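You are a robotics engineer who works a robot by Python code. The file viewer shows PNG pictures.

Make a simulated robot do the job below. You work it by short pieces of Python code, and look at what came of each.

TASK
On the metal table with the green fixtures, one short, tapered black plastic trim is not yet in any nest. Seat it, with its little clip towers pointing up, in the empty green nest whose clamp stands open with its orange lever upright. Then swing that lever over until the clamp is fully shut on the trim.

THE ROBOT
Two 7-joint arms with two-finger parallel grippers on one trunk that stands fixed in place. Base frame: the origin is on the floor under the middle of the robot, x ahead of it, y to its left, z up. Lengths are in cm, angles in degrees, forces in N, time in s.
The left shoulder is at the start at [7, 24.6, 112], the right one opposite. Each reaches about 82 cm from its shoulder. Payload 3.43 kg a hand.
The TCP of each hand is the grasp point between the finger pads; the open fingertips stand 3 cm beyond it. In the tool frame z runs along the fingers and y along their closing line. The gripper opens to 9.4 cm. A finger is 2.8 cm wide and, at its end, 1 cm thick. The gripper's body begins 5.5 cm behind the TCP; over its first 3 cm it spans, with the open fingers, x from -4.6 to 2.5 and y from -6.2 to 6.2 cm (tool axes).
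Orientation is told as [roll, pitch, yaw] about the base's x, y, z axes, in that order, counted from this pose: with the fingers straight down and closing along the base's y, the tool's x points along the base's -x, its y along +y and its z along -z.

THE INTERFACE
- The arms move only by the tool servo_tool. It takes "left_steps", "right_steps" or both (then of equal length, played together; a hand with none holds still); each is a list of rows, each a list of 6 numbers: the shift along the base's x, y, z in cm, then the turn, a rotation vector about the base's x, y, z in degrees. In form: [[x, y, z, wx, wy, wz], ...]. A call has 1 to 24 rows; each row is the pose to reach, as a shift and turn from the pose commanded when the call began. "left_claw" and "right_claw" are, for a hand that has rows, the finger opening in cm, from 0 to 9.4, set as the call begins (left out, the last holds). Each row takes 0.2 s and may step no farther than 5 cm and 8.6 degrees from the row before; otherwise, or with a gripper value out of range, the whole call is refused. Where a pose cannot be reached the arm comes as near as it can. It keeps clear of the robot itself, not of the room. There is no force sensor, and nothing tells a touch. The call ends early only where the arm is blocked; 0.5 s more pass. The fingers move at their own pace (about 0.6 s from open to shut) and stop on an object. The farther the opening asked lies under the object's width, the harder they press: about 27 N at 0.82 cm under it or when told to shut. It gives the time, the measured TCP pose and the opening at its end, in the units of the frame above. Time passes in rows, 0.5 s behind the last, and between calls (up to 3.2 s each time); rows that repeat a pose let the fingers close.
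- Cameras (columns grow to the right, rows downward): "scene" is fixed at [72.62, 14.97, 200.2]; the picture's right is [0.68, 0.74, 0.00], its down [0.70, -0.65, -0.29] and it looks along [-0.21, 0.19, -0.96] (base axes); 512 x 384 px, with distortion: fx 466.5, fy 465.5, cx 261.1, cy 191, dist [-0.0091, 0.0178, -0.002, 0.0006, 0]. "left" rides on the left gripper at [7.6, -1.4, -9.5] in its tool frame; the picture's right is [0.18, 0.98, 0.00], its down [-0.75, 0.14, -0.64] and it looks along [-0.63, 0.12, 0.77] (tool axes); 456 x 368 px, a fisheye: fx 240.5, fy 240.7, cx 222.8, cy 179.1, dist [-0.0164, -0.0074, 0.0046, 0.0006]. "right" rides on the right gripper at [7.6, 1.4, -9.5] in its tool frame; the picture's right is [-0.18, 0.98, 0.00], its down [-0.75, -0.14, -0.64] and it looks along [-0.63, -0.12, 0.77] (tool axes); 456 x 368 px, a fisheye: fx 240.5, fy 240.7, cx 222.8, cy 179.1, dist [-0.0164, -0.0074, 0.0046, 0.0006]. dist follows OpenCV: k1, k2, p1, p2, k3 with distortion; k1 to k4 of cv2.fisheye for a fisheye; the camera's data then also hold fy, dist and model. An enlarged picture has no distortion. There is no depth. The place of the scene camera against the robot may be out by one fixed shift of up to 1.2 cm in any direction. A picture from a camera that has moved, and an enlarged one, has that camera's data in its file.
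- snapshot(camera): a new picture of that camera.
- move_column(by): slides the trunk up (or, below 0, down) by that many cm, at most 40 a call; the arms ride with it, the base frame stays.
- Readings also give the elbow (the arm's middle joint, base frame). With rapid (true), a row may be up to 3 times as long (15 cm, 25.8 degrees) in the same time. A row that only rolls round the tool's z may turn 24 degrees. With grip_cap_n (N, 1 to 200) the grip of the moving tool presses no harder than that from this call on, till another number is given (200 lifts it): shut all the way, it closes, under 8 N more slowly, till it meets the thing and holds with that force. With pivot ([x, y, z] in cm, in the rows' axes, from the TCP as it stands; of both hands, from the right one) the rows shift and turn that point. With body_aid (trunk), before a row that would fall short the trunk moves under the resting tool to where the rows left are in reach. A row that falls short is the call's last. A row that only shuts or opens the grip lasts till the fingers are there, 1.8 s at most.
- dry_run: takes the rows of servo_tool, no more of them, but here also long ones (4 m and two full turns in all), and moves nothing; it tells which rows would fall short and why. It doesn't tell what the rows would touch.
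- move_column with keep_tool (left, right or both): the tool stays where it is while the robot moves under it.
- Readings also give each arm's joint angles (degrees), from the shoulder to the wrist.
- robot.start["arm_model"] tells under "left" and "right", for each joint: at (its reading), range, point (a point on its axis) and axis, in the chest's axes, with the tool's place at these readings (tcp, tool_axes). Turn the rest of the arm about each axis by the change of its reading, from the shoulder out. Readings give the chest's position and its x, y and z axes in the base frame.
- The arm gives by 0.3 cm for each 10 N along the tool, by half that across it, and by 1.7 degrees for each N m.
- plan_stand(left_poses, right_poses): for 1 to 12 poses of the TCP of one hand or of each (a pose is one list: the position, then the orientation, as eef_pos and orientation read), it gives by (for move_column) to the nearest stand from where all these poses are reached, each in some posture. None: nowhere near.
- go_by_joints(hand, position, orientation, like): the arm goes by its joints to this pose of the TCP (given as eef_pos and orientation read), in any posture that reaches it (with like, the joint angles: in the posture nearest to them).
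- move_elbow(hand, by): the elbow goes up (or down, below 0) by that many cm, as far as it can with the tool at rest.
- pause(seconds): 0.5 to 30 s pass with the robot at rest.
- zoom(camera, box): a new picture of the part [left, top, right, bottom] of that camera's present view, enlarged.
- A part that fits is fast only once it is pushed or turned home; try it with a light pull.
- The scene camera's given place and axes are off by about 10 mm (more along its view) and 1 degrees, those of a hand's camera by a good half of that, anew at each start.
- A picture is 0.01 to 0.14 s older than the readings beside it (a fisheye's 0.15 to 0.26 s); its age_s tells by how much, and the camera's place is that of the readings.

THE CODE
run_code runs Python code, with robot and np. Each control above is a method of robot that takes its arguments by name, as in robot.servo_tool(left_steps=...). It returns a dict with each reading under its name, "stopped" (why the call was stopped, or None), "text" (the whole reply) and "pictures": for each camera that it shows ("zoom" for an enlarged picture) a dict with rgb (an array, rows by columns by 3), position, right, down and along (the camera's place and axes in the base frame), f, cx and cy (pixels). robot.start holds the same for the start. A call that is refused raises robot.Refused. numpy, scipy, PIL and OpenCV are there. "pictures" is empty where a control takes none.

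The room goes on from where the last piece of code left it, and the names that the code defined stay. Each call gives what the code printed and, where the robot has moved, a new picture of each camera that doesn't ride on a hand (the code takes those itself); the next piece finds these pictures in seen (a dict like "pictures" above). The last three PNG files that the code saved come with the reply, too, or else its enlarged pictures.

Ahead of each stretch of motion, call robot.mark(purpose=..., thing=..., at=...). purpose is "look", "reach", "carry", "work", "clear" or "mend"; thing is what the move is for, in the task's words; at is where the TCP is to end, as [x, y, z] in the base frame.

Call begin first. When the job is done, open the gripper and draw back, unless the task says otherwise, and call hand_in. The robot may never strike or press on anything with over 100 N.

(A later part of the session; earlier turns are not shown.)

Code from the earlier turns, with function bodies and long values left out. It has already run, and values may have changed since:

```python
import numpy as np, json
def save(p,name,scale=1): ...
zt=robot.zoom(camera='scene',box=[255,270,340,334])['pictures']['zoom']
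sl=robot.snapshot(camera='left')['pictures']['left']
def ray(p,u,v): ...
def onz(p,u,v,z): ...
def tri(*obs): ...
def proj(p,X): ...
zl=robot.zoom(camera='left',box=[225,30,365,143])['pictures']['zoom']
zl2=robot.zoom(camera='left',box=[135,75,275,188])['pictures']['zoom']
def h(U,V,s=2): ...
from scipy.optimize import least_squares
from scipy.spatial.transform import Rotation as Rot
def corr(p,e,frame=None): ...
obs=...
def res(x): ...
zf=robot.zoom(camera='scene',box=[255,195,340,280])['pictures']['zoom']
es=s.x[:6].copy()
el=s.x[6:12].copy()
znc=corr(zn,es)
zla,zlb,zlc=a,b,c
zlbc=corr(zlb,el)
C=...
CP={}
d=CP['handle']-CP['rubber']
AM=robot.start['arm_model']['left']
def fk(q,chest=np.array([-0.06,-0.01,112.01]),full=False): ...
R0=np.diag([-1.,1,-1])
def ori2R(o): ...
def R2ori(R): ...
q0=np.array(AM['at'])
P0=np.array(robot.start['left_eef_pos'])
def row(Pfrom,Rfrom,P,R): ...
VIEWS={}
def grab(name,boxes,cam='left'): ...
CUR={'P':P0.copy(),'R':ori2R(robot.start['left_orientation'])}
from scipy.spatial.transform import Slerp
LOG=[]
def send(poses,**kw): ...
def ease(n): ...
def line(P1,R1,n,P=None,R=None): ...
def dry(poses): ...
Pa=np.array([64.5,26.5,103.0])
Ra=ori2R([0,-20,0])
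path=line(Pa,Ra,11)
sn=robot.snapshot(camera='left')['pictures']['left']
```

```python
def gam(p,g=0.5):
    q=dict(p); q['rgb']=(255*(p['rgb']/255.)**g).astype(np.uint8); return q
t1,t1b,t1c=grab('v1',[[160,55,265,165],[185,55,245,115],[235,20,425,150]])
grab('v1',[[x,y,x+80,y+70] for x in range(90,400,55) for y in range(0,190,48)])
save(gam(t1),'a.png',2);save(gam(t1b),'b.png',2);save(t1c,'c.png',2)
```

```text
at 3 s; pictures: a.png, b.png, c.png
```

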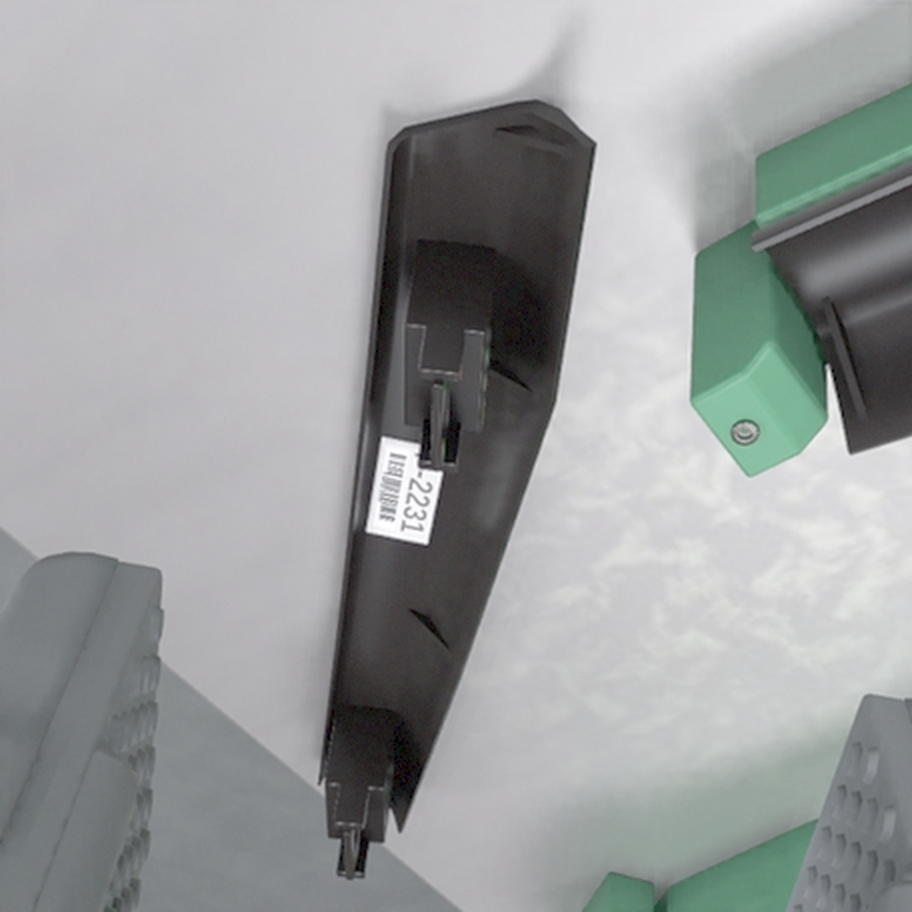

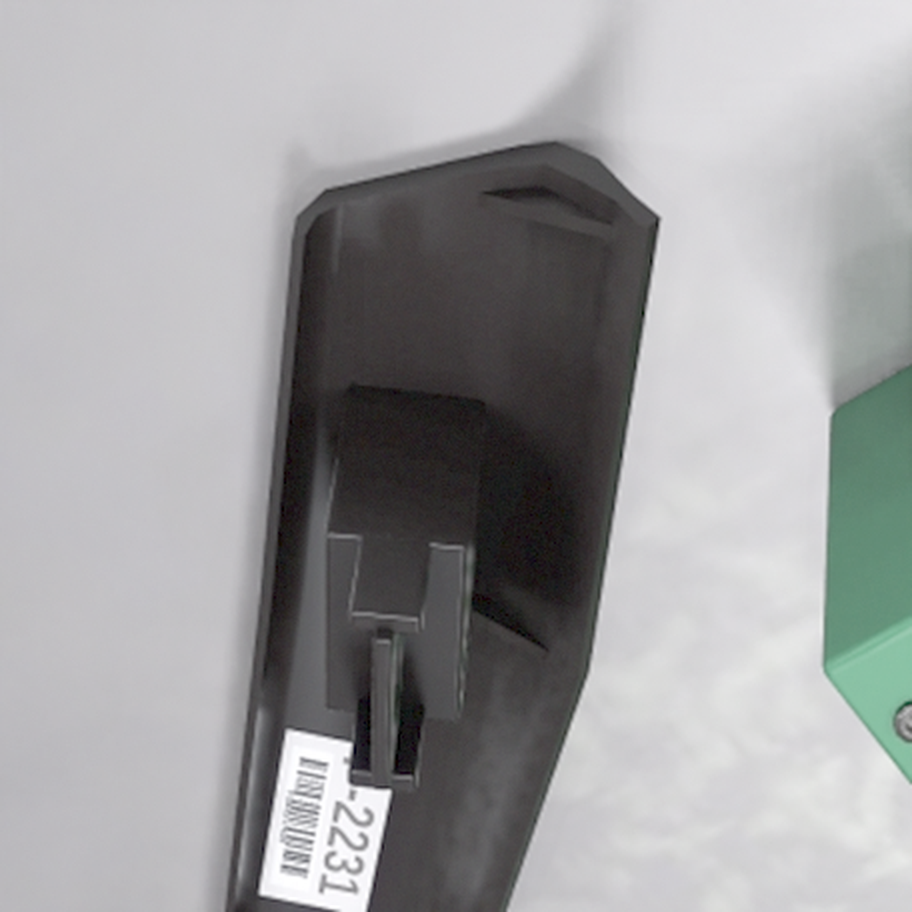

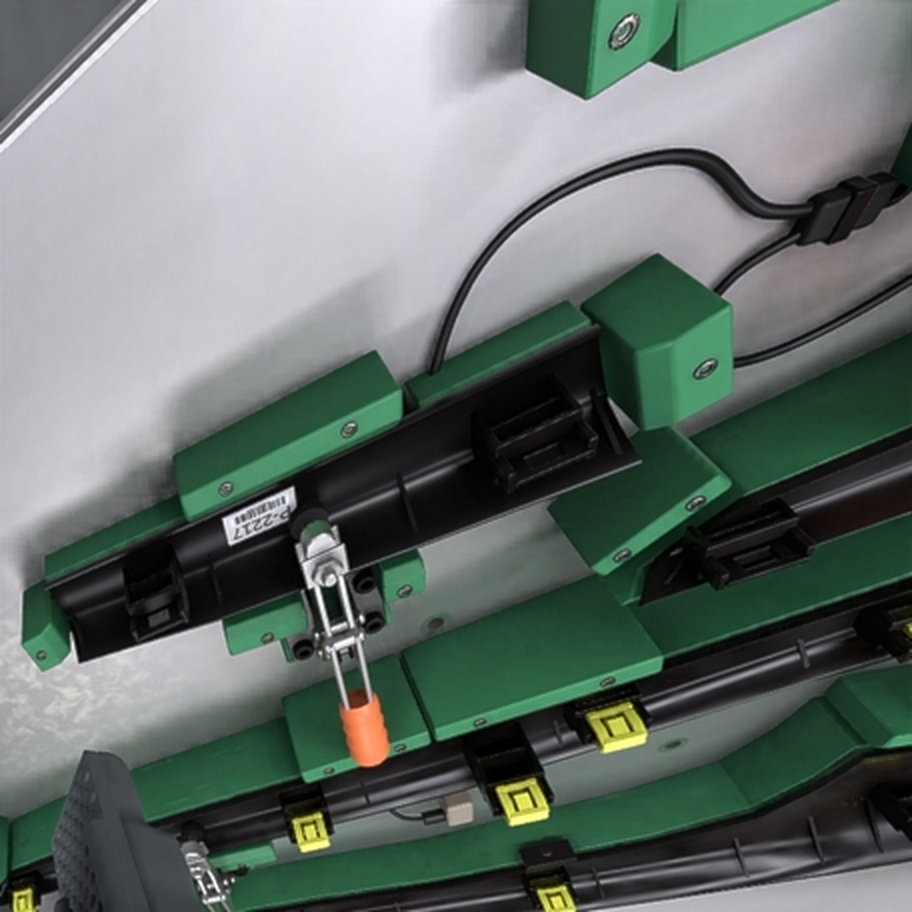

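```python
OBS=[(n,c,p,uv,'v0' if c=='l' else 's') for n,c,p,uv in obs]
def add(n,*l):
    for p,U,V,view in l: OBS.append((n,'s' if view=='s' else 'l',p,h(U,V),view))
add('2stopnear',(zf,209,111,'s'),(t1c,623,31,'v1'))
add('3far',(zf,487,36,'s'),(t1c,706,368,'v1'),(zl2,349,743,'v0'))
add('3l1',(zf,389,300,'s'),(t1c,349,429,'v1'),(zl2,136,772,'v0'))
add('3l2',(zf,380,423,'s'),(t1c,225,489,'v1'),(zl2,62,810,'v0'))
add('3near',(zf,461,712,'s'),(t1c,41,655,'v1'),(t1,745,432,'v1'),(zt,445,46,'s'))
add('3r1',(zf,587,271,'s'),(t1c,405,591,'v1'),(zl2,249,887,'v0'))
add('3r2',(zf,574,423,'s'),(t1c,267,637,'v1'))
add('4a',(zf,641,19,'s'),(t1c,695,503,'v1'),(zl2,444,817,'v0'))
add('4b',(zf,679,73,'s'),(t1c,622,556,'v1'),(zl2,429,853,'v0'))
add('5a',(zf,854,73,'s'),(t1c,607,681,'v1'))
add('5b',(zf,865,206,'s'),(t1c,479,722,'v1'))
add('5c',(zf,873,302,'s'),(t1c,400,748,'v1'))
add('5d',(zf,882,402,'s'),(t1c,329,771,'v1'))
add('hole5',(zf,800,248,'s'),(t1c,435,624,'v1'))
add('Ttip',(zt,252,63,'s'),(t1,596,144,'v1'))
add('TwideL',(zt,199,213,'s'),(t1,388,148,'v1'))
add('Tkink',(zt,413,212,'s'),(t1,555,403,'v1'))
add('TnarR',(zt,792,688,'s'),(t1,401,832,'v1'))
add('TnarL',(zt,720,757,'s'),(t1,319,785,'v1'))
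add('Tlab1',(zt,397,391,'s'),(t1,383,436,'v1'))
add('Tlab2',(zt,472,474,'s'),(t1,366,535,'v1'))
add('Tlab3',(zt,512,436,'s'),(t1,429,545,'v1'))
tab=['hole1','hole2','2hole','2hole3','hole5']
def bundle(verbose=True):
    global es,el,ZT,PT,EV
    names=sorted({o[0] for o in OBS}); views=sorted({o[4] for o in OBS if o[1]=='l'})
    X0=np.concatenate([tri(*[(corr(o[2],es if o[1]=='s' else el),*o[3]) for o in OBS if o[0]==n])[0] for n in names])
    nv=len(views)
    groups={}
    for i,o in enumerate(OBS): groups.setdefault(id(o[2]),[]).append(i)
    def res(x):
        es_,el_,zt_=x[:6],x[6:12],x[12]; ev=dict(zip(views,x[13:13+6*nv].reshape(-1,6))); P=dict(zip(names,x[13+6*nv:].reshape(-1,3)))
        r=np.zeros((len(OBS),2))
        for g in groups.values():
            o=OBS[g[0]]; q=corr(o[2],es_ if o[1]=='s' else el_+ev[o[4]])
            r[g]=(proj(q,[P[OBS[i][0]] for i in g])-np.array([OBS[i][3] for i in g]))/0.5
        r=list(r.ravel())
        r+=list(es_[:3]/0.8)+list(es_[3:]/0.7)+list(el_[:3]/0.4)+list(el_[3:]/0.4)
        for v in views: r+=list(ev[v][:3]/0.06)+list(ev[v][3:]/0.12)
        r+=[(P[n][2]-zt_)/0.03 for n in tab]
        for g in (['b1','b2','b3','b4'],['w1','w2'],['w3','w4'],['sa','sb','sc','2sa','2sb','2sc']):
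            r+=[(P[n][2]-P[g[0]][2])/0.05 for n in g[1:]]
        return np.array(r)
    s=least_squares(res,np.r_[es,el,86,np.zeros(6*nv),X0],loss='soft_l1')
    es,el,ZT=s.x[:6],s.x[6:12],s.x[12]; EV=dict(zip(views,s.x[13:13+6*nv].reshape(-1,6))); PT=dict(zip(names,s.x[13+6*nv:].reshape(-1,3)))
    sd=np.sqrt(np.diag(np.linalg.inv(s.jac.T@s.jac)))
    print('cost',s.cost,'es',es,'el',el,'table',ZT,'\nsd',sd[:13]); print(EV)
    rr=np.linalg.norm(s.fun[:2*len(OBS)].reshape(-1,2),axis=1)*0.5
    print('worst',[(OBS[i][0],OBS[i][4],round(rr[i],1)) for i in np.argsort(-rr)[:8]])
    if verbose:
        for n in names: print(n,PT[n])
bundle()
```

```text
cost 12.965655789981815 es [ 1.12 -0.06 -0.69 -0.48  0.57  0.55] el [-0.09 -0.02 -0.12  0.09  0.58 -0.43] table 85.88232000099458 
sd [0.68 0.39 0.34 0.18 0.32 0.2  0.39 0.38 0.33 0.21 0.19 0.25 0.5 ]
{'v0': array([-0.  ,  0.01,  0.01, -0.05,  0.02,  0.01]), 'v1': array([-0.  , -0.01, -0.01,  0.06,  0.01, -0.04])}
worst [('3far', 's', np.float64(0.7)), ('4b', 's', np.float64(0.6)), ('Tlab3', 's', np.float64(0.4)), ('3l1', 'v1', np.float64(0.4)), ('Tlab3', 'v1', np.float64(0.4)), ('3r1', 'v0', np.float64(0.4)), ('w4', 'v0', np.float64(0.4)), ('3far', 'v1', np.float64(0.4))]
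2hole [46.69 39.52 85.88]
2hole3 [46.86 53.2  85.88]
2nut [48.39 43.1  91.2 ]
2sa [45.92 43.17 87.9 ]
2sb [47.16 41.46 87.91]
2sc [51.53 38.05 87.91]
2stopfar [42.85 49.55 89.62]
2stopnear [53.96 36.12 89.11]
3far [57.68 43.07 89.53]
3l1 [61.06 36.13 88.61]
3l2 [63.34 33.61 88.59]
3near [70.37 29.7  89.37]
3r1 [64.31 40.3  90.1 ]
3r2 [67.01 37.13 90.09]
4a [60.3  46.5  89.51]
4b [62.06 46.2  89.5 ]
5a [65.47 49.31 90.67]
5b [68.25 46.87 90.68]
5c [70.22 45.11 90.73]
5d [72.25 43.36 90.73]
Tkink [72.23 27.18 87.32]
Tlab1 [74.53 24.59 86.21]
Tlab2 [76.71 24.54 86.34]
Tlab3 [76.74 25.67 86.26]
TnarL [83.91 24.29 86.55]
TnarR [83.89 26.16 87.43]
Ttip [67.88 26.88 87.36]
TwideL [69.26 24.11 86.35]
b1 [34.8  68.53 91.08]
b2 [35.77 69.39 91.08]
b3 [36.03 67.19 91.06]
b4 [37.01 68.11 91.08]
handle [40.64 61.95 96.79]
hole1 [29.13 57.17 85.88]
hole2 [43.24 56.6  85.88]
hole5 [67.61 46.03 85.89]
sa [32.66 57.65 87.91]
sb [33.9  56.03 87.91]
sc [38.38 52.27 87.92]
stopfar [29.54 63.53 89.55]
stopnear [40.81 50.06 89.34]
tip [31.38 64.7  88.65]
w1 [38.98 67.03 90.52]
w2 [40.9  65.28 90.51]
w3 [43.   63.27 90.54]
w4 [45.93 60.6  90.52]
y1 [33.61 60.14 87.62]
y2 [34.12 59.61 87.8 ]
at 3 s; pictures: none, as the robot has not moved
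```

```python
zt6=robot.zoom(camera='scene',box=[262,272,310,308])['pictures']['zoom']
save(gam(zt6,0.45),'a.png',2)
f1,f2=grab('v1',[[125,105,205,185],[235,125,315,205]])
save(gam(f1,0.7),'b.png',2);save(gam(f2,0.7),'c.png',2)
def C_(p,view): return corr(p,es) if view=='s' else corr(p,el+EV.get(view,np.zeros(6)))
for n,a,b in [('shWL',(275,243),(329,535)),('shWR',(311,198),(472,547)),('shNL',(345,297),(327,707)),('shNR',(380,255),(458,718)),('ribW',(297,219),(384,632)),('ribN',(360,272),(381,785))]:
    print(n,*tri((C_(zt,'s'),*h(*a)),(C_(t1b,'v1'),*h(*b))))
for n,uv in [('botL',(325,190)),('botR',(556,142)),('towbaseL',(352,384)),('towbaseR',(485,401))]:
    print(n,onz(C_(t1b,'v1'),*h(*uv),ZT+(0.2 if 'tow' in n else 0)))
```

```text
shWL [70.79 24.71 88.05] [0.03, 0.03]
shWR [70.65 25.87 88.01] [0.05, 0.05]
shNL [72.5  24.95 88.14] [0.01, 0.01]
shNR [72.39 26.06 88.07] [0.02, 0.02]
ribW [70.78 25.27 89.1 ] [0.03, 0.03]
ribN [72.37 25.46 89.1 ] [0.04, 0.04]
botL [69.2  24.28 85.88]
botR [68.36 26.06 85.88]
towbaseL [70.77 24.73 86.08]
towbaseR [70.67 25.88 86.08]
at 3 s; pictures: a.png, b.png, c.png
```

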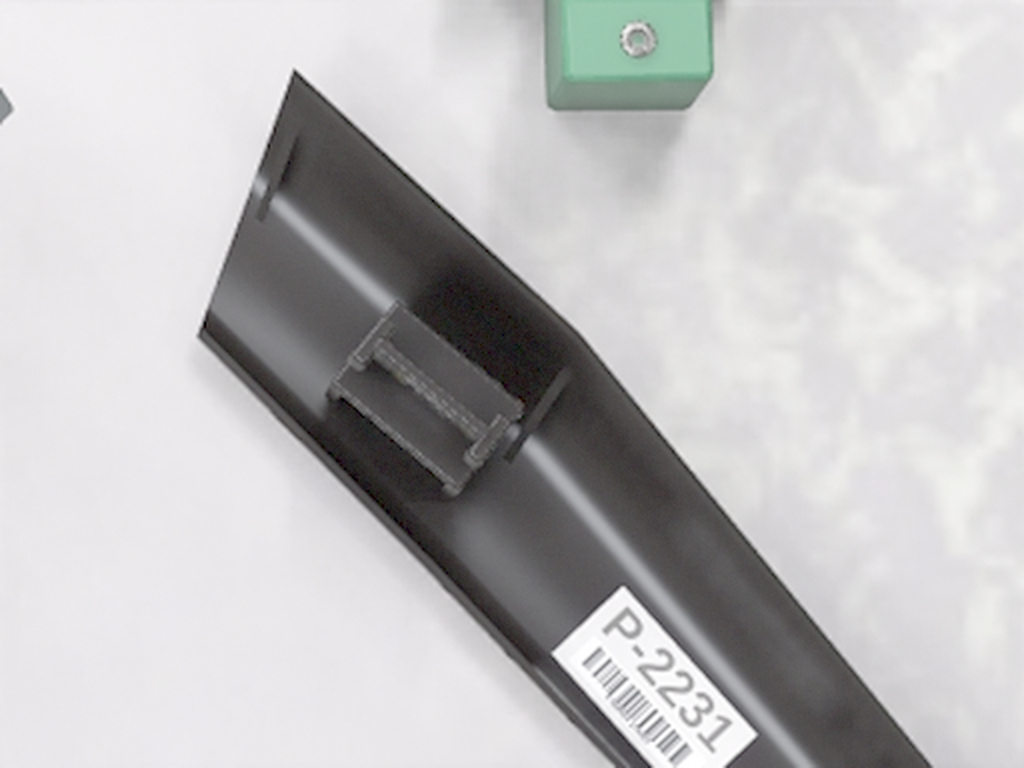

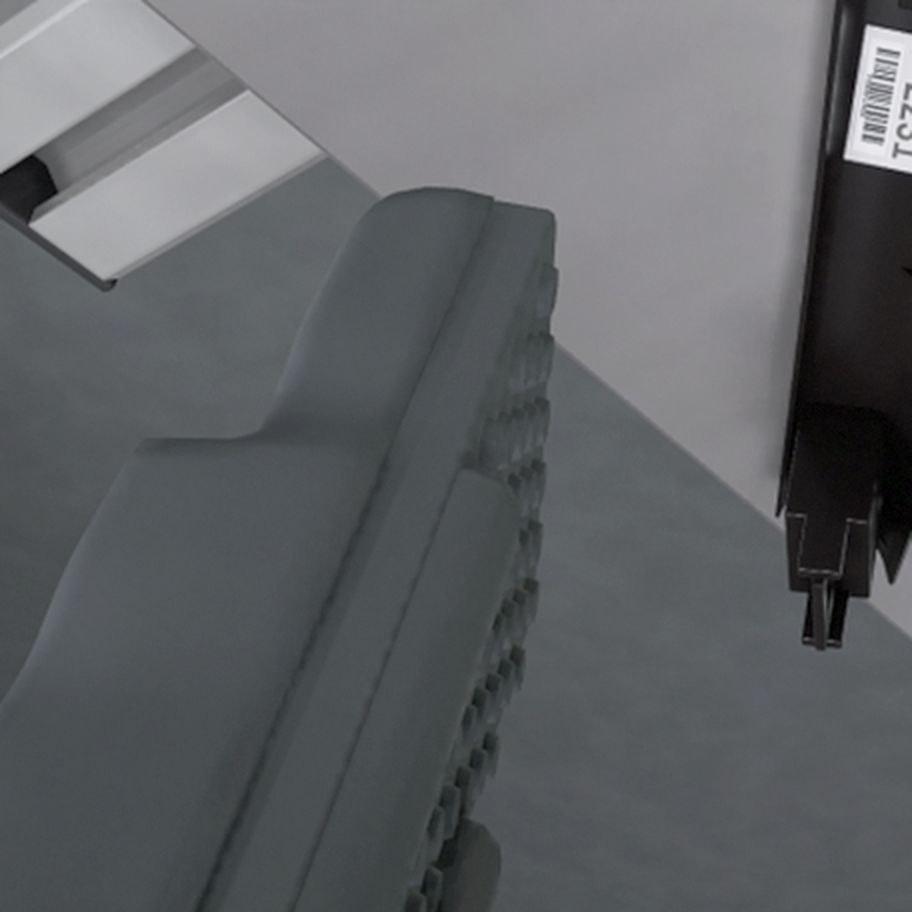

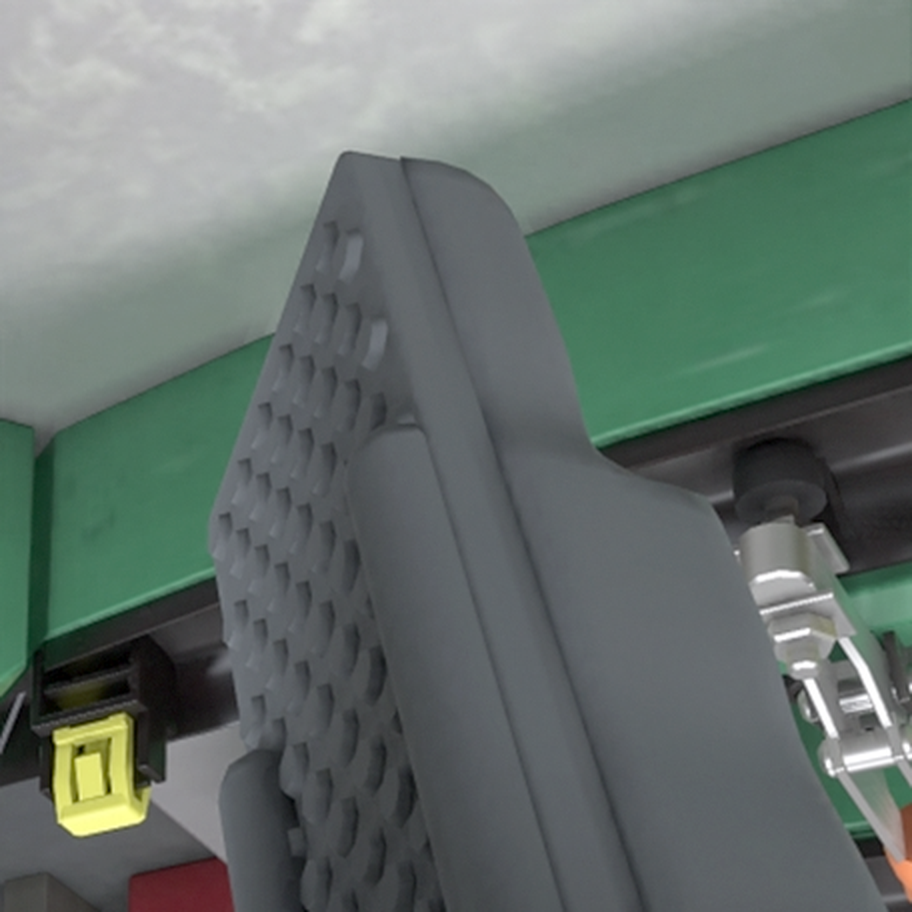

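```python
def toolcam(p,r,e):
    q=corr(p,e); P=np.array(r['left_eef_pos']);R=ori2R(r['left_orientation'])
    q=dict(q); q['position']=R.T@(q['position']-P)
    for k in ('right','down','along'): q[k]=R.T@q[k]
    return q
r1=LOG[-1]
for e in (np.zeros(6),el):
    q1=toolcam(f1,r1,e);q2=toolcam(f2,r1,e)
    print(q1['position'],q1['along'])
    print('left near',onz(q1,*h(555,210),3.0),' right near',onz(q2,*h(343,151),3.0),' right far',onz(q2,*h(209,535),3.0))
# start pose, fingers wide
for i,p in enumerate(VIEWS['v0']):
    q=toolcam(p,robot.start,el)
    for nm,X in (('L',[1.4,-4.75,3]),('R',[1.4,4.75,3])):
        uv=proj(q,X)[0]
        if 60<uv[0]<400 and 60<uv[1]<400 or (nm=='L' and 0<uv[0]<400 and 60<uv[1]<400): print(i,nm,uv*2+.5)
```

```text
[ 7.61 -1.36 -9.45] [-0.63  0.12  0.77]
left near [ 1.23 -3.16  3.  ]  right near [1.17 2.52 3.  ]  right far [-1.6   2.52  3.  ]
[ 7.69 -1.46 -9.53] [-0.63  0.13  0.77]
left near [ 1.28 -3.16  3.  ]  right near [1.28 2.55 3.  ]  right far [-1.5   2.58  3.  ]
2 L [235.4  280.79]
10 R [670.88 582.95]
at 3 s; pictures: none, as the robot has not moved
```

```python
FING=[(f1,r1,h(555,210),(1,-1)),(f2,r1,h(343,151),(1,1)),(f2,r1,h(209,535),(-1,1)),(zl2,robot.start,h(69,374),(1,-1)),(zl,robot.start,h(343,842),(1,1))]
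def bundle(verbose=None):
    global es,el,ZT,PT,EV,FG
    names=sorted({o[0] for o in OBS}); views=sorted({o[4] for o in OBS if o[1]=='l'})
    X0=np.concatenate([tri(*[(corr(o[2],es if o[1]=='s' else el),*o[3]) for o in OBS if o[0]==n])[0] for n in names])
    nv=len(views); groups={}
    for i,o in enumerate(OBS): groups.setdefault(id(o[2]),[]).append(i)
    def res(x):
        es_,el_,zt_,fg=x[:6],x[6:12],x[12],x[13:16]; ev=dict(zip(views,x[16:16+6*nv].reshape(-1,6))); P=dict(zip(names,x[16+6*nv:].reshape(-1,3)))
        r=np.zeros((len(OBS),2))
        for g in groups.values():
            o=OBS[g[0]]; q=corr(o[2],es_ if o[1]=='s' else el_+ev[o[4]])
            r[g]=(proj(q,[P[OBS[i][0]] for i in g])-np.array([OBS[i][3] for i in g]))/0.5
        r=list(r.ravel())
        for p,rd,uv,(sx,sy) in FING:
            r+=list((proj(toolcam(p,rd,el_),[sx*(1.4+fg[0]),sy*(rd['left_finger_gap']/2+fg[1]),3+fg[2]])[0]-uv)/(p['f']*0.04/14))
        r+=[fg[0]/0.04,(fg[1]-0.05)/0.05,fg[2]/0.06]
        r+=list(es_[:3]/0.8)+list(es_[3:]/0.7)+list(el_[:3]/0.4)+list(el_[3:]/0.4)
        for v in views: r+=list(ev[v][:3]/0.06)+list(ev[v][3:]/0.12)
        r+=[(P[n][2]-zt_)/0.03 for n in tab]
        for g in (['b1','b2','b3','b4'],['w1','w2'],['w3','w4'],['sa','sb','sc','2sa','2sb','2sc']):
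            r+=[(P[n][2]-P[g[0]][2])/0.05 for n in g[1:]]
        return np.array(r)
    s=least_squares(res,np.r_[es,el,86,0,0,0,np.zeros(6*nv),X0],loss='soft_l1')
    es,el,ZT,FG=s.x[:6],s.x[6:12],s.x[12],s.x[13:16]; EV=dict(zip(views,s.x[16:16+6*nv].reshape(-1,6))); PT=dict(zip(names,s.x[16+6*nv:].reshape(-1,3)))
    sd=np.sqrt(np.diag(np.linalg.inv(s.jac.T@s.jac)))
    print('cost',s.cost,'es',es,'el',el,'table',ZT,'fg',FG,'\nsd',sd[:16]); print(EV)
    rr=np.linalg.norm(s.fun[:2*len(OBS)].reshape(-1,2),axis=1)*0.5
    print('worst',[(OBS[i][0],OBS[i][4],round(float(rr[i]),1)) for i in np.argsort(-rr)[:8]]); print('fing',s.fun[2*len(OBS):2*len(OBS)+2*len(FING)])
    for n in names:
        if verbose is None or any(n.startswith(v) for v in verbose): print(n,PT[n])
add('TshWL',(zt6,329,394,'s'),(t1b,329,535,'v1'))
add('TshWR',(zt6,398,301,'s'),(t1b,472,547,'v1'))
add('TshNL',(zt6,453,494,'s'),(t1b,327,707,'v1'))
add('TshNR',(zt6,524,409,'s'),(t1b,458,718,'v1'))
add('Ttip',(zt6,294,68,'s'),(t1b,660,218,'v1'))
add('TwideL',(zt6,198,334,'s'),(t1b,297,217,'v1'))
bundle(['T','s'])
```

```text
cost 49.219129770591714 es [ 1.72 -0.37 -0.66 -0.49  0.38  0.57] el [ 0.24 -0.09 -0.13  0.04  0.64 -0.36] table 85.86635327410124 fg [-0.02  0.06 -0.  ] 
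sd [0.57 0.32 0.32 0.16 0.3  0.16 0.06 0.08 0.19 0.2  0.17 0.19 0.21 0.03
 0.04 0.06]
{'v0': array([ 0.01,  0.01,  0.02, -0.04,  0.02, -0.06]), 'v1': array([-0.01, -0.  , -0.02,  0.04,  0.  ,  0.01])}
worst [('TshWL', 's', 5.3), ('TshNL', 's', 2.4), ('TwideL', 'v1', 2.1), ('TshNL', 'v1', 1.4), ('TwideL', 's', 1.3), ('TwideL', 'v1', 1.0), ('TshWL', 'v1', 1.0), ('TshWR', 's', 0.9)]
fing [-1.21  0.35 -0.46  0.31 -0.88  0.01  1.83 -0.4   4.57 -0.3 ]
Tkink [72.17 27.54 87.25]
Tlab1 [74.46 24.95 86.14]
Tlab2 [76.65 24.9  86.27]
Tlab3 [76.67 26.03 86.2 ]
TnarL [83.85 24.65 86.49]
TnarR [83.83 26.53 87.37]
TshNL [72.49 25.27 88.  ]
TshNR [72.34 26.44 87.98]
TshWL [70.8  25.08 87.89]
TshWR [70.53 26.26 88.02]
Ttip [67.82 27.25 87.26]
TwideL [69.17 24.46 86.19]
sa [32.56 58.01 87.89]
sb [33.8  56.39 87.89]
sc [38.28 52.63 87.89]
stopfar [29.44 63.89 89.53]
stopnear [40.72 50.42 89.32]
at 3 s; pictures: none, as the robot has not moved
```

```python
def grasp_pose(c,yaw,pitch,zlow,s_low=-1.0):
    R=ori2R([0,pitch,yaw]); d=np.array([np.cos(np.radians(yaw)),np.sin(np.radians(yaw)),0])
    low=np.array([c[0],c[1],zlow])+s_low*d
    return low-R@np.array([1.4,0,3.0]),R
Pg,Rg=grasp_pose([71.54,25.76],6.0,-11.5,ZT+1.5)
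Pp=Pg-4.5*Rg[:,2]
print(Pg,Pp)
path=line(Pp,Rg,6)
print(dry(path+[(Pg,Rg)]))
r=send(path,left_claw=2.3); r2=r
sn=robot.snapshot(camera='left')['pictures']['left']; VIEWS['v2full']=sn; save(gam(sn,0.7),'a.png',2)
```

```text
[71.32 25.74 90.59] [70.42 25.64 94.99]
every row is in reach
time: 4.8
left_eef_pos: [70.34, 25.56, 95.06]
left_orientation: [-0.2, -11.6, 5.9]
left_finger_gap: 2.32
left_joint angles: [115.3, -8.2, -19.2, 47.1, 42.1, -70.1, 16.4]
left_elbow: [34.25, 21.39, 121.93]
right_eef_pos: [52.82, -36.35, 119.59]
right_orientation: [0.0, -0.1, 0.1]
right_finger_gap: 9.41
right_joint angles: [152.2, 38.3, 33.6, 71.3, 92.0, 121.4, 150.7]
right_elbow: [20.27, -41.21, 132.01]
left joints allow a turn about the tool's z of: [210.0, -160.0]
trunk travel left (down, up): [-70.0, 14.0]
chest position: [-0.04, -0.03, 112.09]
chest axes: [[1.0, 0.0, -0.0001], [0.0, 1.0, 0.0], [0.0001, 0.0, 1.0]]
stopped: None  commanded [70.42 25.64 94.99] [ -0.  -11.5   6. ]
at 5 s; pictures: scene, a.png
```

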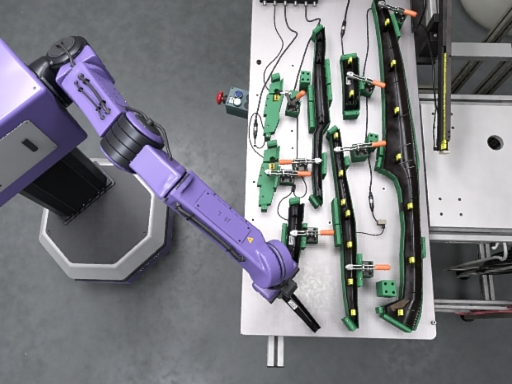

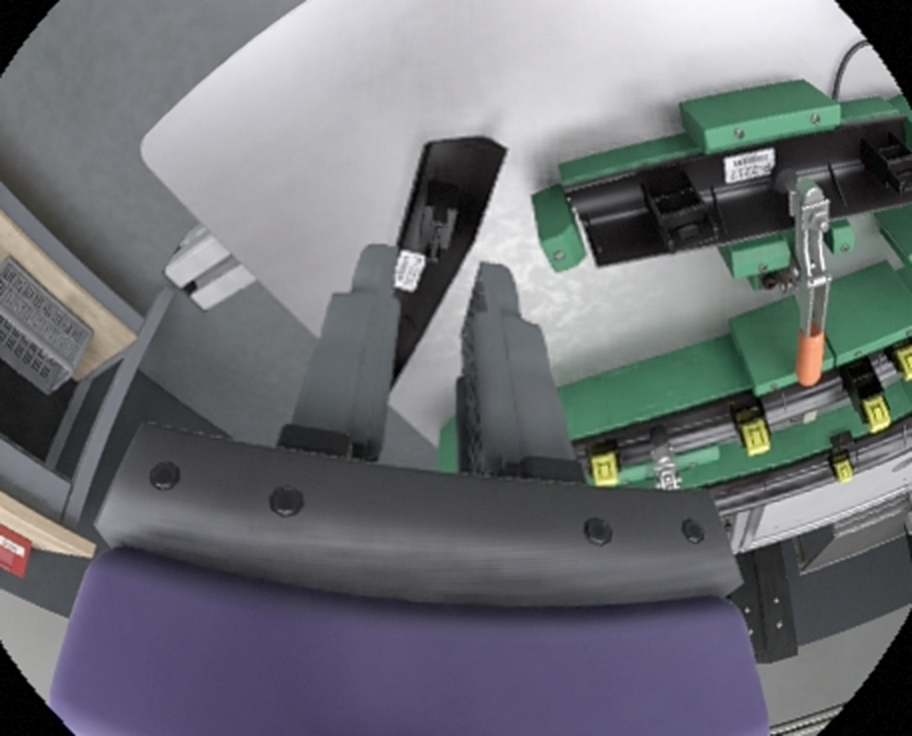

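```python
t2,t2b,t2c=grab('v2',[[185,62,262,145],[170,115,270,205],[262,35,440,205]])
save(gam(t2),'a.png',2);save(gam(t2b,0.6),'b.png',2);save(t2c,'c.png',2)
for n in ['Ttip','TwideL','Tkink','TshWL','TshWR','TshNL','TshNR','Tlab1','Tlab2','Tlab3']:
    print(n,proj(C_(t2,'v2'),PT[n])[0]*2+.5)
for n in ['3near','3l1','3l2','3r1','3r2','5a','5b','5c','5d']:
    print(n,proj(C_(t2c,'v2'),PT[n])[0]*2+.5)
```

```text
Ttip [791.21 160.95]
TwideL [353.14 147.2 ]
Tkink [610.42 668.89]
TshWL [361.45 491.29]
TshWR [525.11 515.61]
TshNL [327.45 684.43]
TshNR [474.51 707.03]
Tlab1 [253.02 714.13]
Tlab2 [195.35 892.62]
Tlab3 [307.21 917.19]
3near [ 51.59 611.35]
3l1 [584.75 305.35]
3l2 [374.71 384.28]
3r1 [597.8  551.99]
3r2 [384.01 605.24]
5a [803.83 692.8 ]
5b [617.35 735.53]
5c [503.97 762.66]
5d [400.54 786.28]
at 5 s; pictures: a.png, b.png, c.png
```

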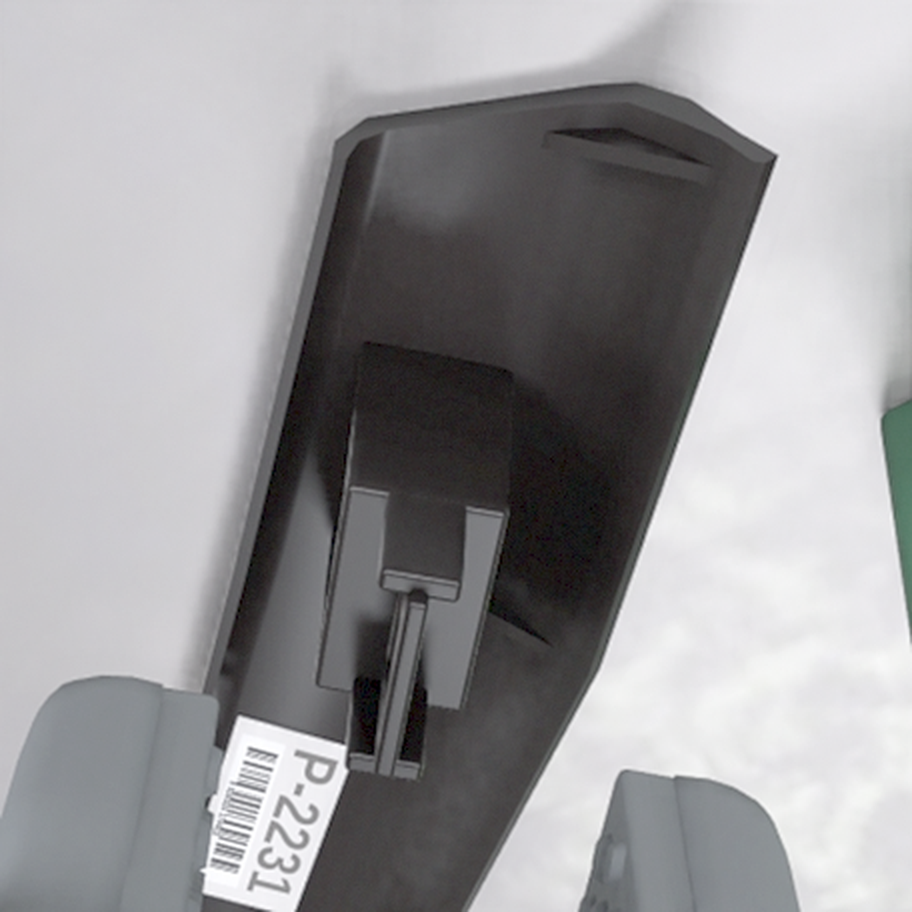

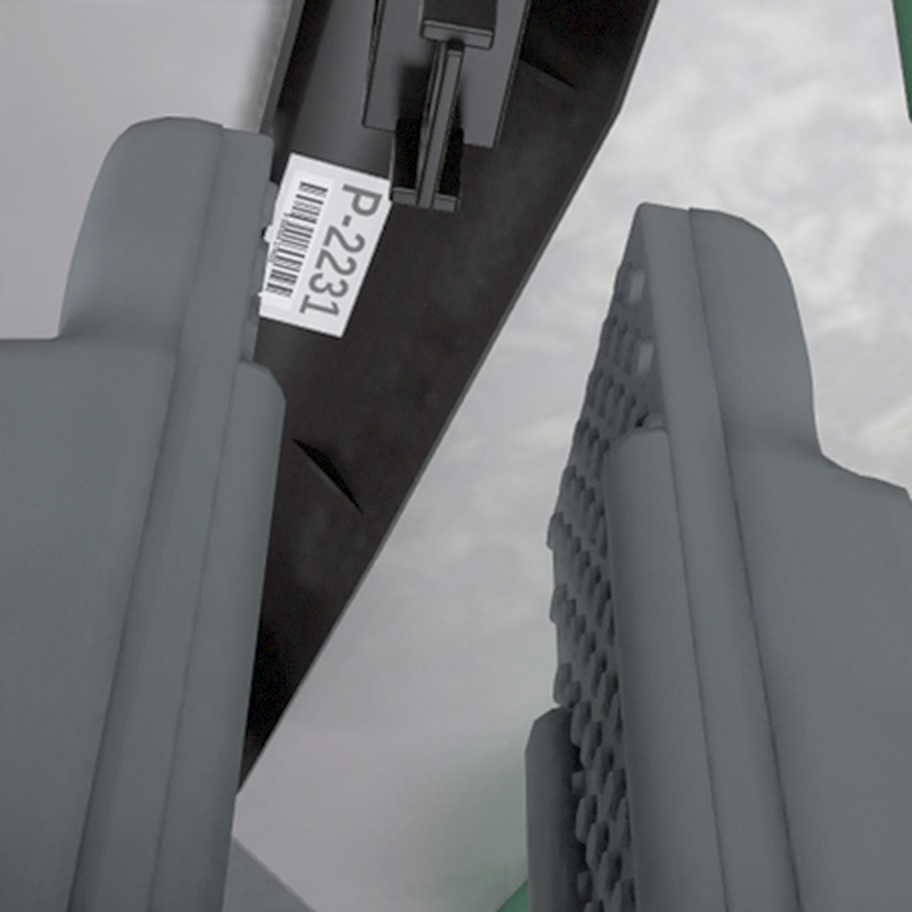

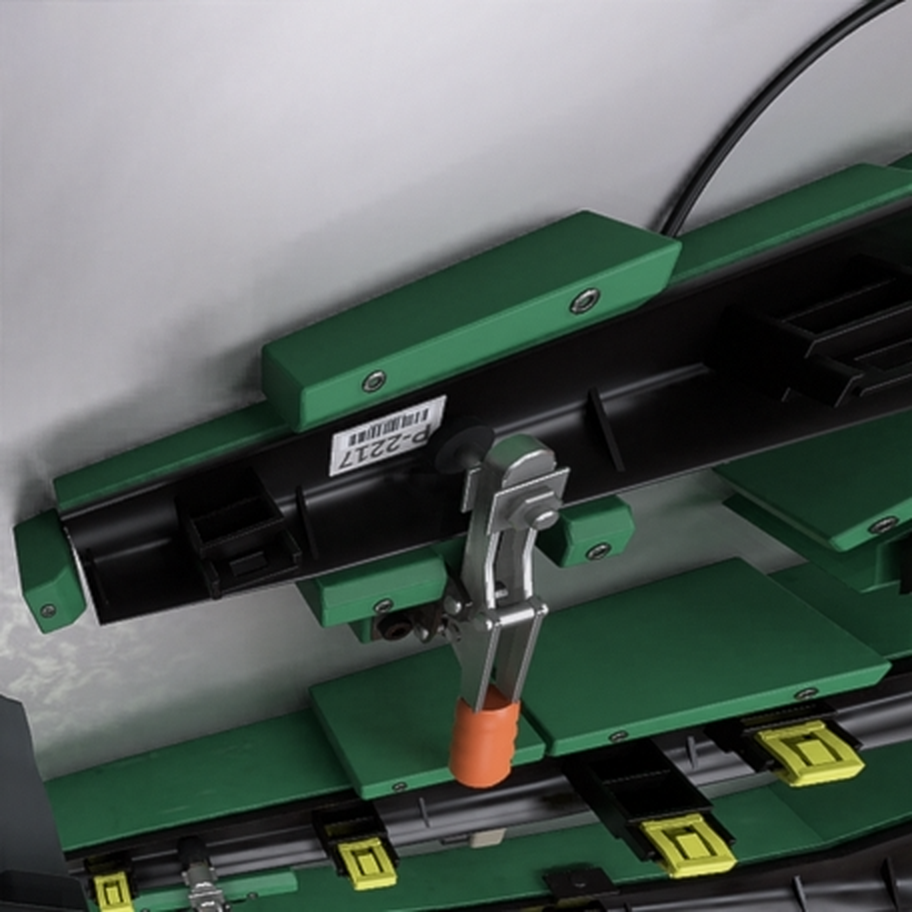

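```python
OBS[:]=[o for o in OBS if not (o[0] in('TshWL','TshNL') and o[1]=='s')]
FING[:]=FING[:4]+[(t2b,r2,h(273,136),(1,-1)),(t2b,r2,h(637,203),(1,1)),(t2b,r2,h(547,527),(-1,1))]
for n,uv in [('Ttip',(777,155)),('TwideL',(336,141)),('Tkink',(601,665)),('TshWL',(351,487)),('TshWR',(509,512)),('TshNL',(316,684)),('TshNR',(463,709)),('Tlab1',(240,715))]: add(n,(t2,*uv,'v2'))
add('Tlab3',(t2b,341,337,'v2'))
for n,uv in [('3near',(48,610)),('3l1',(584,300)),('3l2',(374,380)),('3r1',(597,550)),('3r2',(383,605)),('5a',(805,693)),('5b',(617,736)),('5d',(400,787))]: add(n,(t2c,*uv,'v2'))
add('TbotR',(t2,636,82,'v2'),(t1b,556,142,'v1'))
add('TbotL',(t2,365,118,'v2'),(t1b,325,190,'v1'))
add('TbaseL',(t2,365,342,'v2'),(t1b,352,384,'v1'))
add('TbaseR',(t2,513,371,'v2'),(t1b,485,401,'v1'))
bundle(['T','s'])
c=np.mean([PT[n] for n in ('TshWL','TshWR','TshNL','TshNR')],0)
d=PT['TshNL']+PT['TshNR']-PT['TshWL']-PT['TshWR']; e=PT['TshWR']+PT['TshNR']-PT['TshWL']-PT['TshNL']
print(c,np.degrees(np.arctan2(d[1],d[0])),np.degrees(np.arctan2(-e[0],e[1])))
q=C_(t2,'v2')
S={n:onz(q,*h(*uv),c[2]) for n,uv in [('WL',(351,487)),('WR',(509,512)),('NL',(316,684)),('NR',(463,709))]}
print(S); d=S['NL']+S['NR']-S['WL']-S['WR']; print(np.mean(list(S.values()),0),np.degrees(np.arctan2(d[1],d[0])))
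```

```text
cost 42.10656810511767 es [ 1.66 -0.38 -0.56 -0.52  0.41  0.67] el [ 0.31 -0.11 -0.03  0.06  0.53 -0.35] table 85.79076096611834 fg [-0.02  0.05 -0.01] 
sd [0.58 0.32 0.26 0.15 0.3  0.15 0.05 0.07 0.17 0.19 0.14 0.2  0.18 0.03
 0.04 0.06]
{'v0': array([ 0.  ,  0.02,  0.02, -0.06,  0.01, -0.01]), 'v1': array([-0.04, -0.01, -0.08,  0.02, -0.02, -0.05]), 'v2': array([0.03, 0.  , 0.04, 0.04, 0.03, 0.03])}
worst [('TwideL', 'v1', 2.4), ('TshWR', 'v1', 1.6), ('TwideL', 's', 1.3), ('TshNR', 'v2', 1.2), ('Tlab3', 'v1', 0.9), ('Tkink', 'v1', 0.8), ('TshWR', 's', 0.7), ('3far', 's', 0.7)]
fing [-2.51  0.76 -1.33  0.69 -1.65  0.56  0.17 -0.04  1.51 -0.89  1.68 -1.16
  1.52 -0.28]
TbaseL [70.74 25.05 85.95]
TbaseR [70.51 26.2  86.12]
TbotL [69.13 24.6  85.78]
TbotR [68.24 26.38 85.88]
Tkink [72.16 27.51 87.22]
Tlab1 [74.46 24.92 86.14]
Tlab2 [76.64 24.86 86.26]
Tlab3 [76.67 25.96 86.18]
TnarL [83.84 24.59 86.48]
TnarR [83.82 26.46 87.36]
TshNL [72.5  25.26 87.97]
TshNR [72.34 26.41 87.98]
TshWL [70.69 25.06 88.  ]
TshWR [70.53 26.22 88.  ]
Ttip [67.82 27.21 87.24]
TwideL [69.18 24.42 86.17]
sa [32.63 58.03 87.81]
sb [33.87 56.4  87.81]
sc [38.34 52.64 87.82]
stopfar [29.52 63.91 89.45]
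stopnear [40.77 50.43 89.24]
[71.51 25.74 87.99] 6.180573607747719 8.01293970703196
{'WL': array([70.7 , 25.06, 87.99]), 'WR': array([70.53, 26.22, 87.99]), 'NL': array([72.48, 25.26, 87.99]), 'NR': array([72.35, 26.43, 87.99])}
[71.51 25.74 87.99] 6.4151993750530885
at 5 s; pictures: none, as the robot has not moved
```

```python
Pg,Rg=grasp_pose([71.51,25.74],6.4,-11.5,87.28)
off=CUR['P']-np.array(r2['left_eef_pos']); print(Pg,off)
robot.mark(purpose='reach',thing='short tapered black trim',at=[float(v) for v in Pg])
r=send(line(Pg+0.7*off,Rg,4)); r3=r
t3,=grab('v3',[[170,85,280,195]]); save(gam(t3),'a.png',2)
Rm=ori2R(r['left_orientation']);Pm=np.array(r['left_eef_pos'])
for n in ('TshWL','TshWR','TshNL','TshNR','Ttip','TwideL'): print(n,Rm.T@(PT[n]-Pm),proj(C_(t3,'v3'),PT[n])[0]*2+.5)
```

```text
[71.29 25.71 90.5 ] [ 0.08  0.08 -0.07]
time: 6.2
left_eef_pos: [71.26, 25.68, 90.58]
left_orientation: [-0.1, -11.7, 6.4]
left_finger_gap: 2.32
left_joint angles: [108.1, -7.0, -19.4, 41.4, 41.1, -67.7, 17.0]
left_elbow: [35.02, 22.07, 118.46]
right_eef_pos: [52.82, -36.36, 119.59]
right_orientation: [0.0, 0.0, 0.1]
right_finger_gap: 9.41
right_joint angles: [152.2, 38.3, 33.6, 71.3, 92.0, 121.4, 150.7]
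right_elbow: [20.27, -41.21, 132.01]
left joints allow a turn about the tool's z of: [200.0, -160.0]
trunk travel left (down, up): [-70.0, 14.0]
chest position: [-0.05, -0.04, 112.09]
chest axes: [[1.0, 0.0, 0.0], [0.0, 1.0, 0.0001], [0.0, -0.0001, 1.0]]
stopped: None  commanded [71.34 25.77 90.45] [  0.  -11.5   6.4]
TshWL [ 1.15 -0.55  2.4 ] [317.57 447.44]
TshWR [1.18 0.62 2.39] [477.18 471.59]
TshNL [-0.63 -0.55  2.8 ] [284.92 615.94]
TshNR [-0.6   0.61  2.77] [429.03 637.91]
Ttip [3.85 1.91 2.61] [755.66 135.73]
TwideL [ 3.06 -1.01  3.87] [304.64  99.29]
at 6 s; pictures: scene, a.png
```

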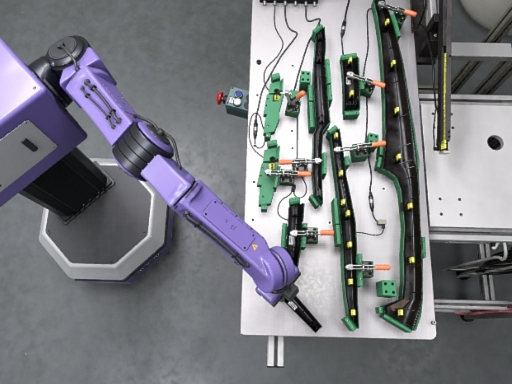

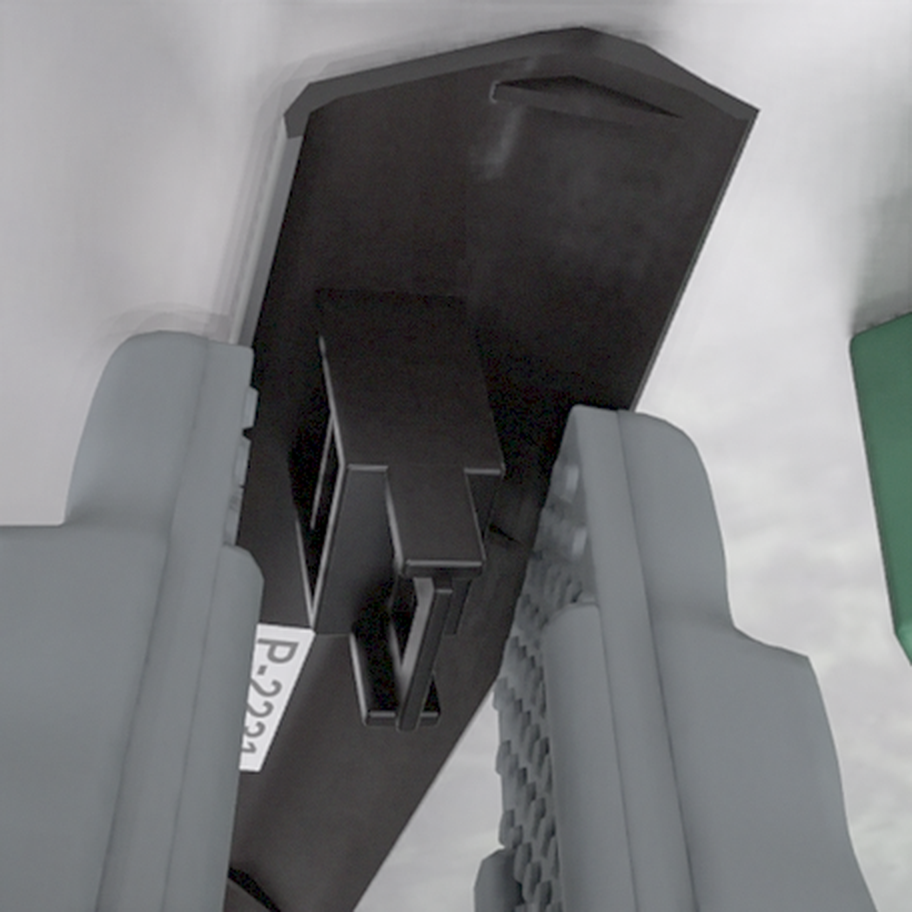

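```python
r=send([(CUR['P'],CUR['R'])],left_claw=0.0); r4=r
t4,=grab('v4',[[170,85,280,195]]); save(gam(t4),'a.png',2)
for n in ('TshWL','TshWR','TshNL','TshNR','Ttip','TwideL','TbotL','TbotR'): print(n,proj(C_(t4,'v4'),PT[n])[0]*2+.5)
```

```text
time: 6.8
left_eef_pos: [71.29, 25.64, 90.68]
left_orientation: [-0.1, -11.7, 6.4]
left_finger_gap: 1.1
left_joint angles: [108.1, -7.0, -19.4, 41.2, 41.1, -67.9, 17.1]
left_elbow: [35.02, 22.07, 118.46]
right_eef_pos: [52.82, -36.37, 119.58]
right_orientation: [0.0, 0.0, 0.1]
right_finger_gap: 9.41
right_joint angles: [152.2, 38.3, 33.6, 71.3, 92.0, 121.4, 150.7]
right_elbow: [20.27, -41.21, 132.01]
left joints allow a turn about the tool's z of: [200.0, -160.0]
trunk travel left (down, up): [-70.0, 14.0]
chest position: [-0.04, -0.05, 112.09]
chest axes: [[1.0, 0.0, 0.0], [0.0, 1.0, 0.0002], [0.0, -0.0002, 1.0]]
stopped: None  commanded [71.34 25.77 90.45] [  0.  -11.5   6.4]
TshWL [324.73 439.35]
TshWR [484.17 463.36]
TshNL [291.46 608.63]
TshNR [435.45 630.44]
Ttip [762.83 126.56]
TwideL [311.41  91.47]
TbotL [340.93  64.95]
TbotR [615.11  35.7 ]
at 7 s; pictures: scene, a.png
```

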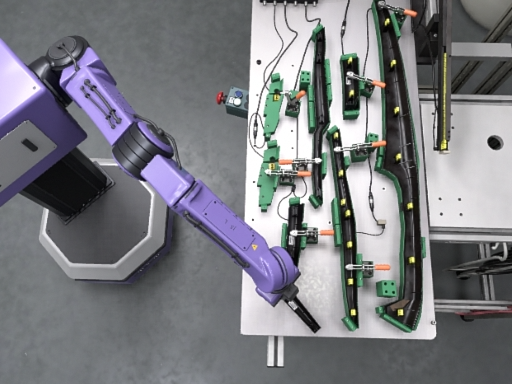

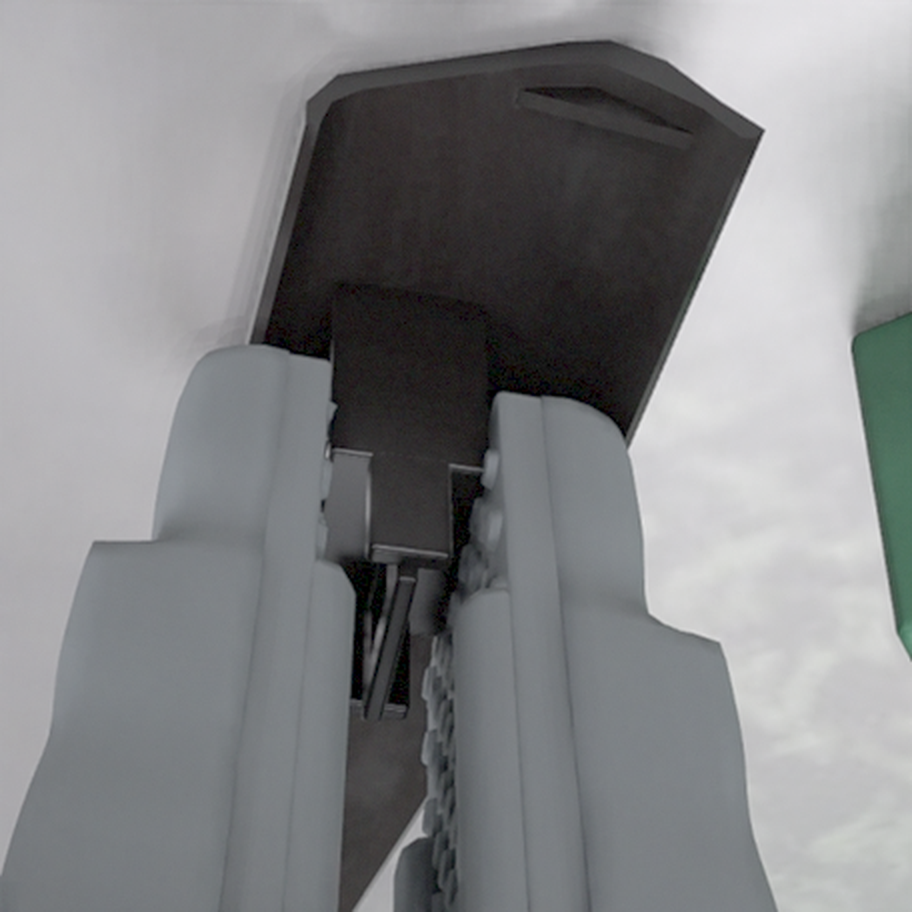

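```python
n1=robot.zoom(camera='scene',box=[262,68,302,98])['pictures']['zoom']
n2=robot.zoom(camera='scene',box=[252,114,292,144])['pictures']['zoom']
n3=robot.zoom(camera='scene',box=[274,192,314,222])['pictures']['zoom']
save(n1,'a.png',2);save(n2,'b.png',2);save(gam(n3,0.7),'c.png',2)
```

```text
at 7 s; pictures: a.png, b.png, c.png
```

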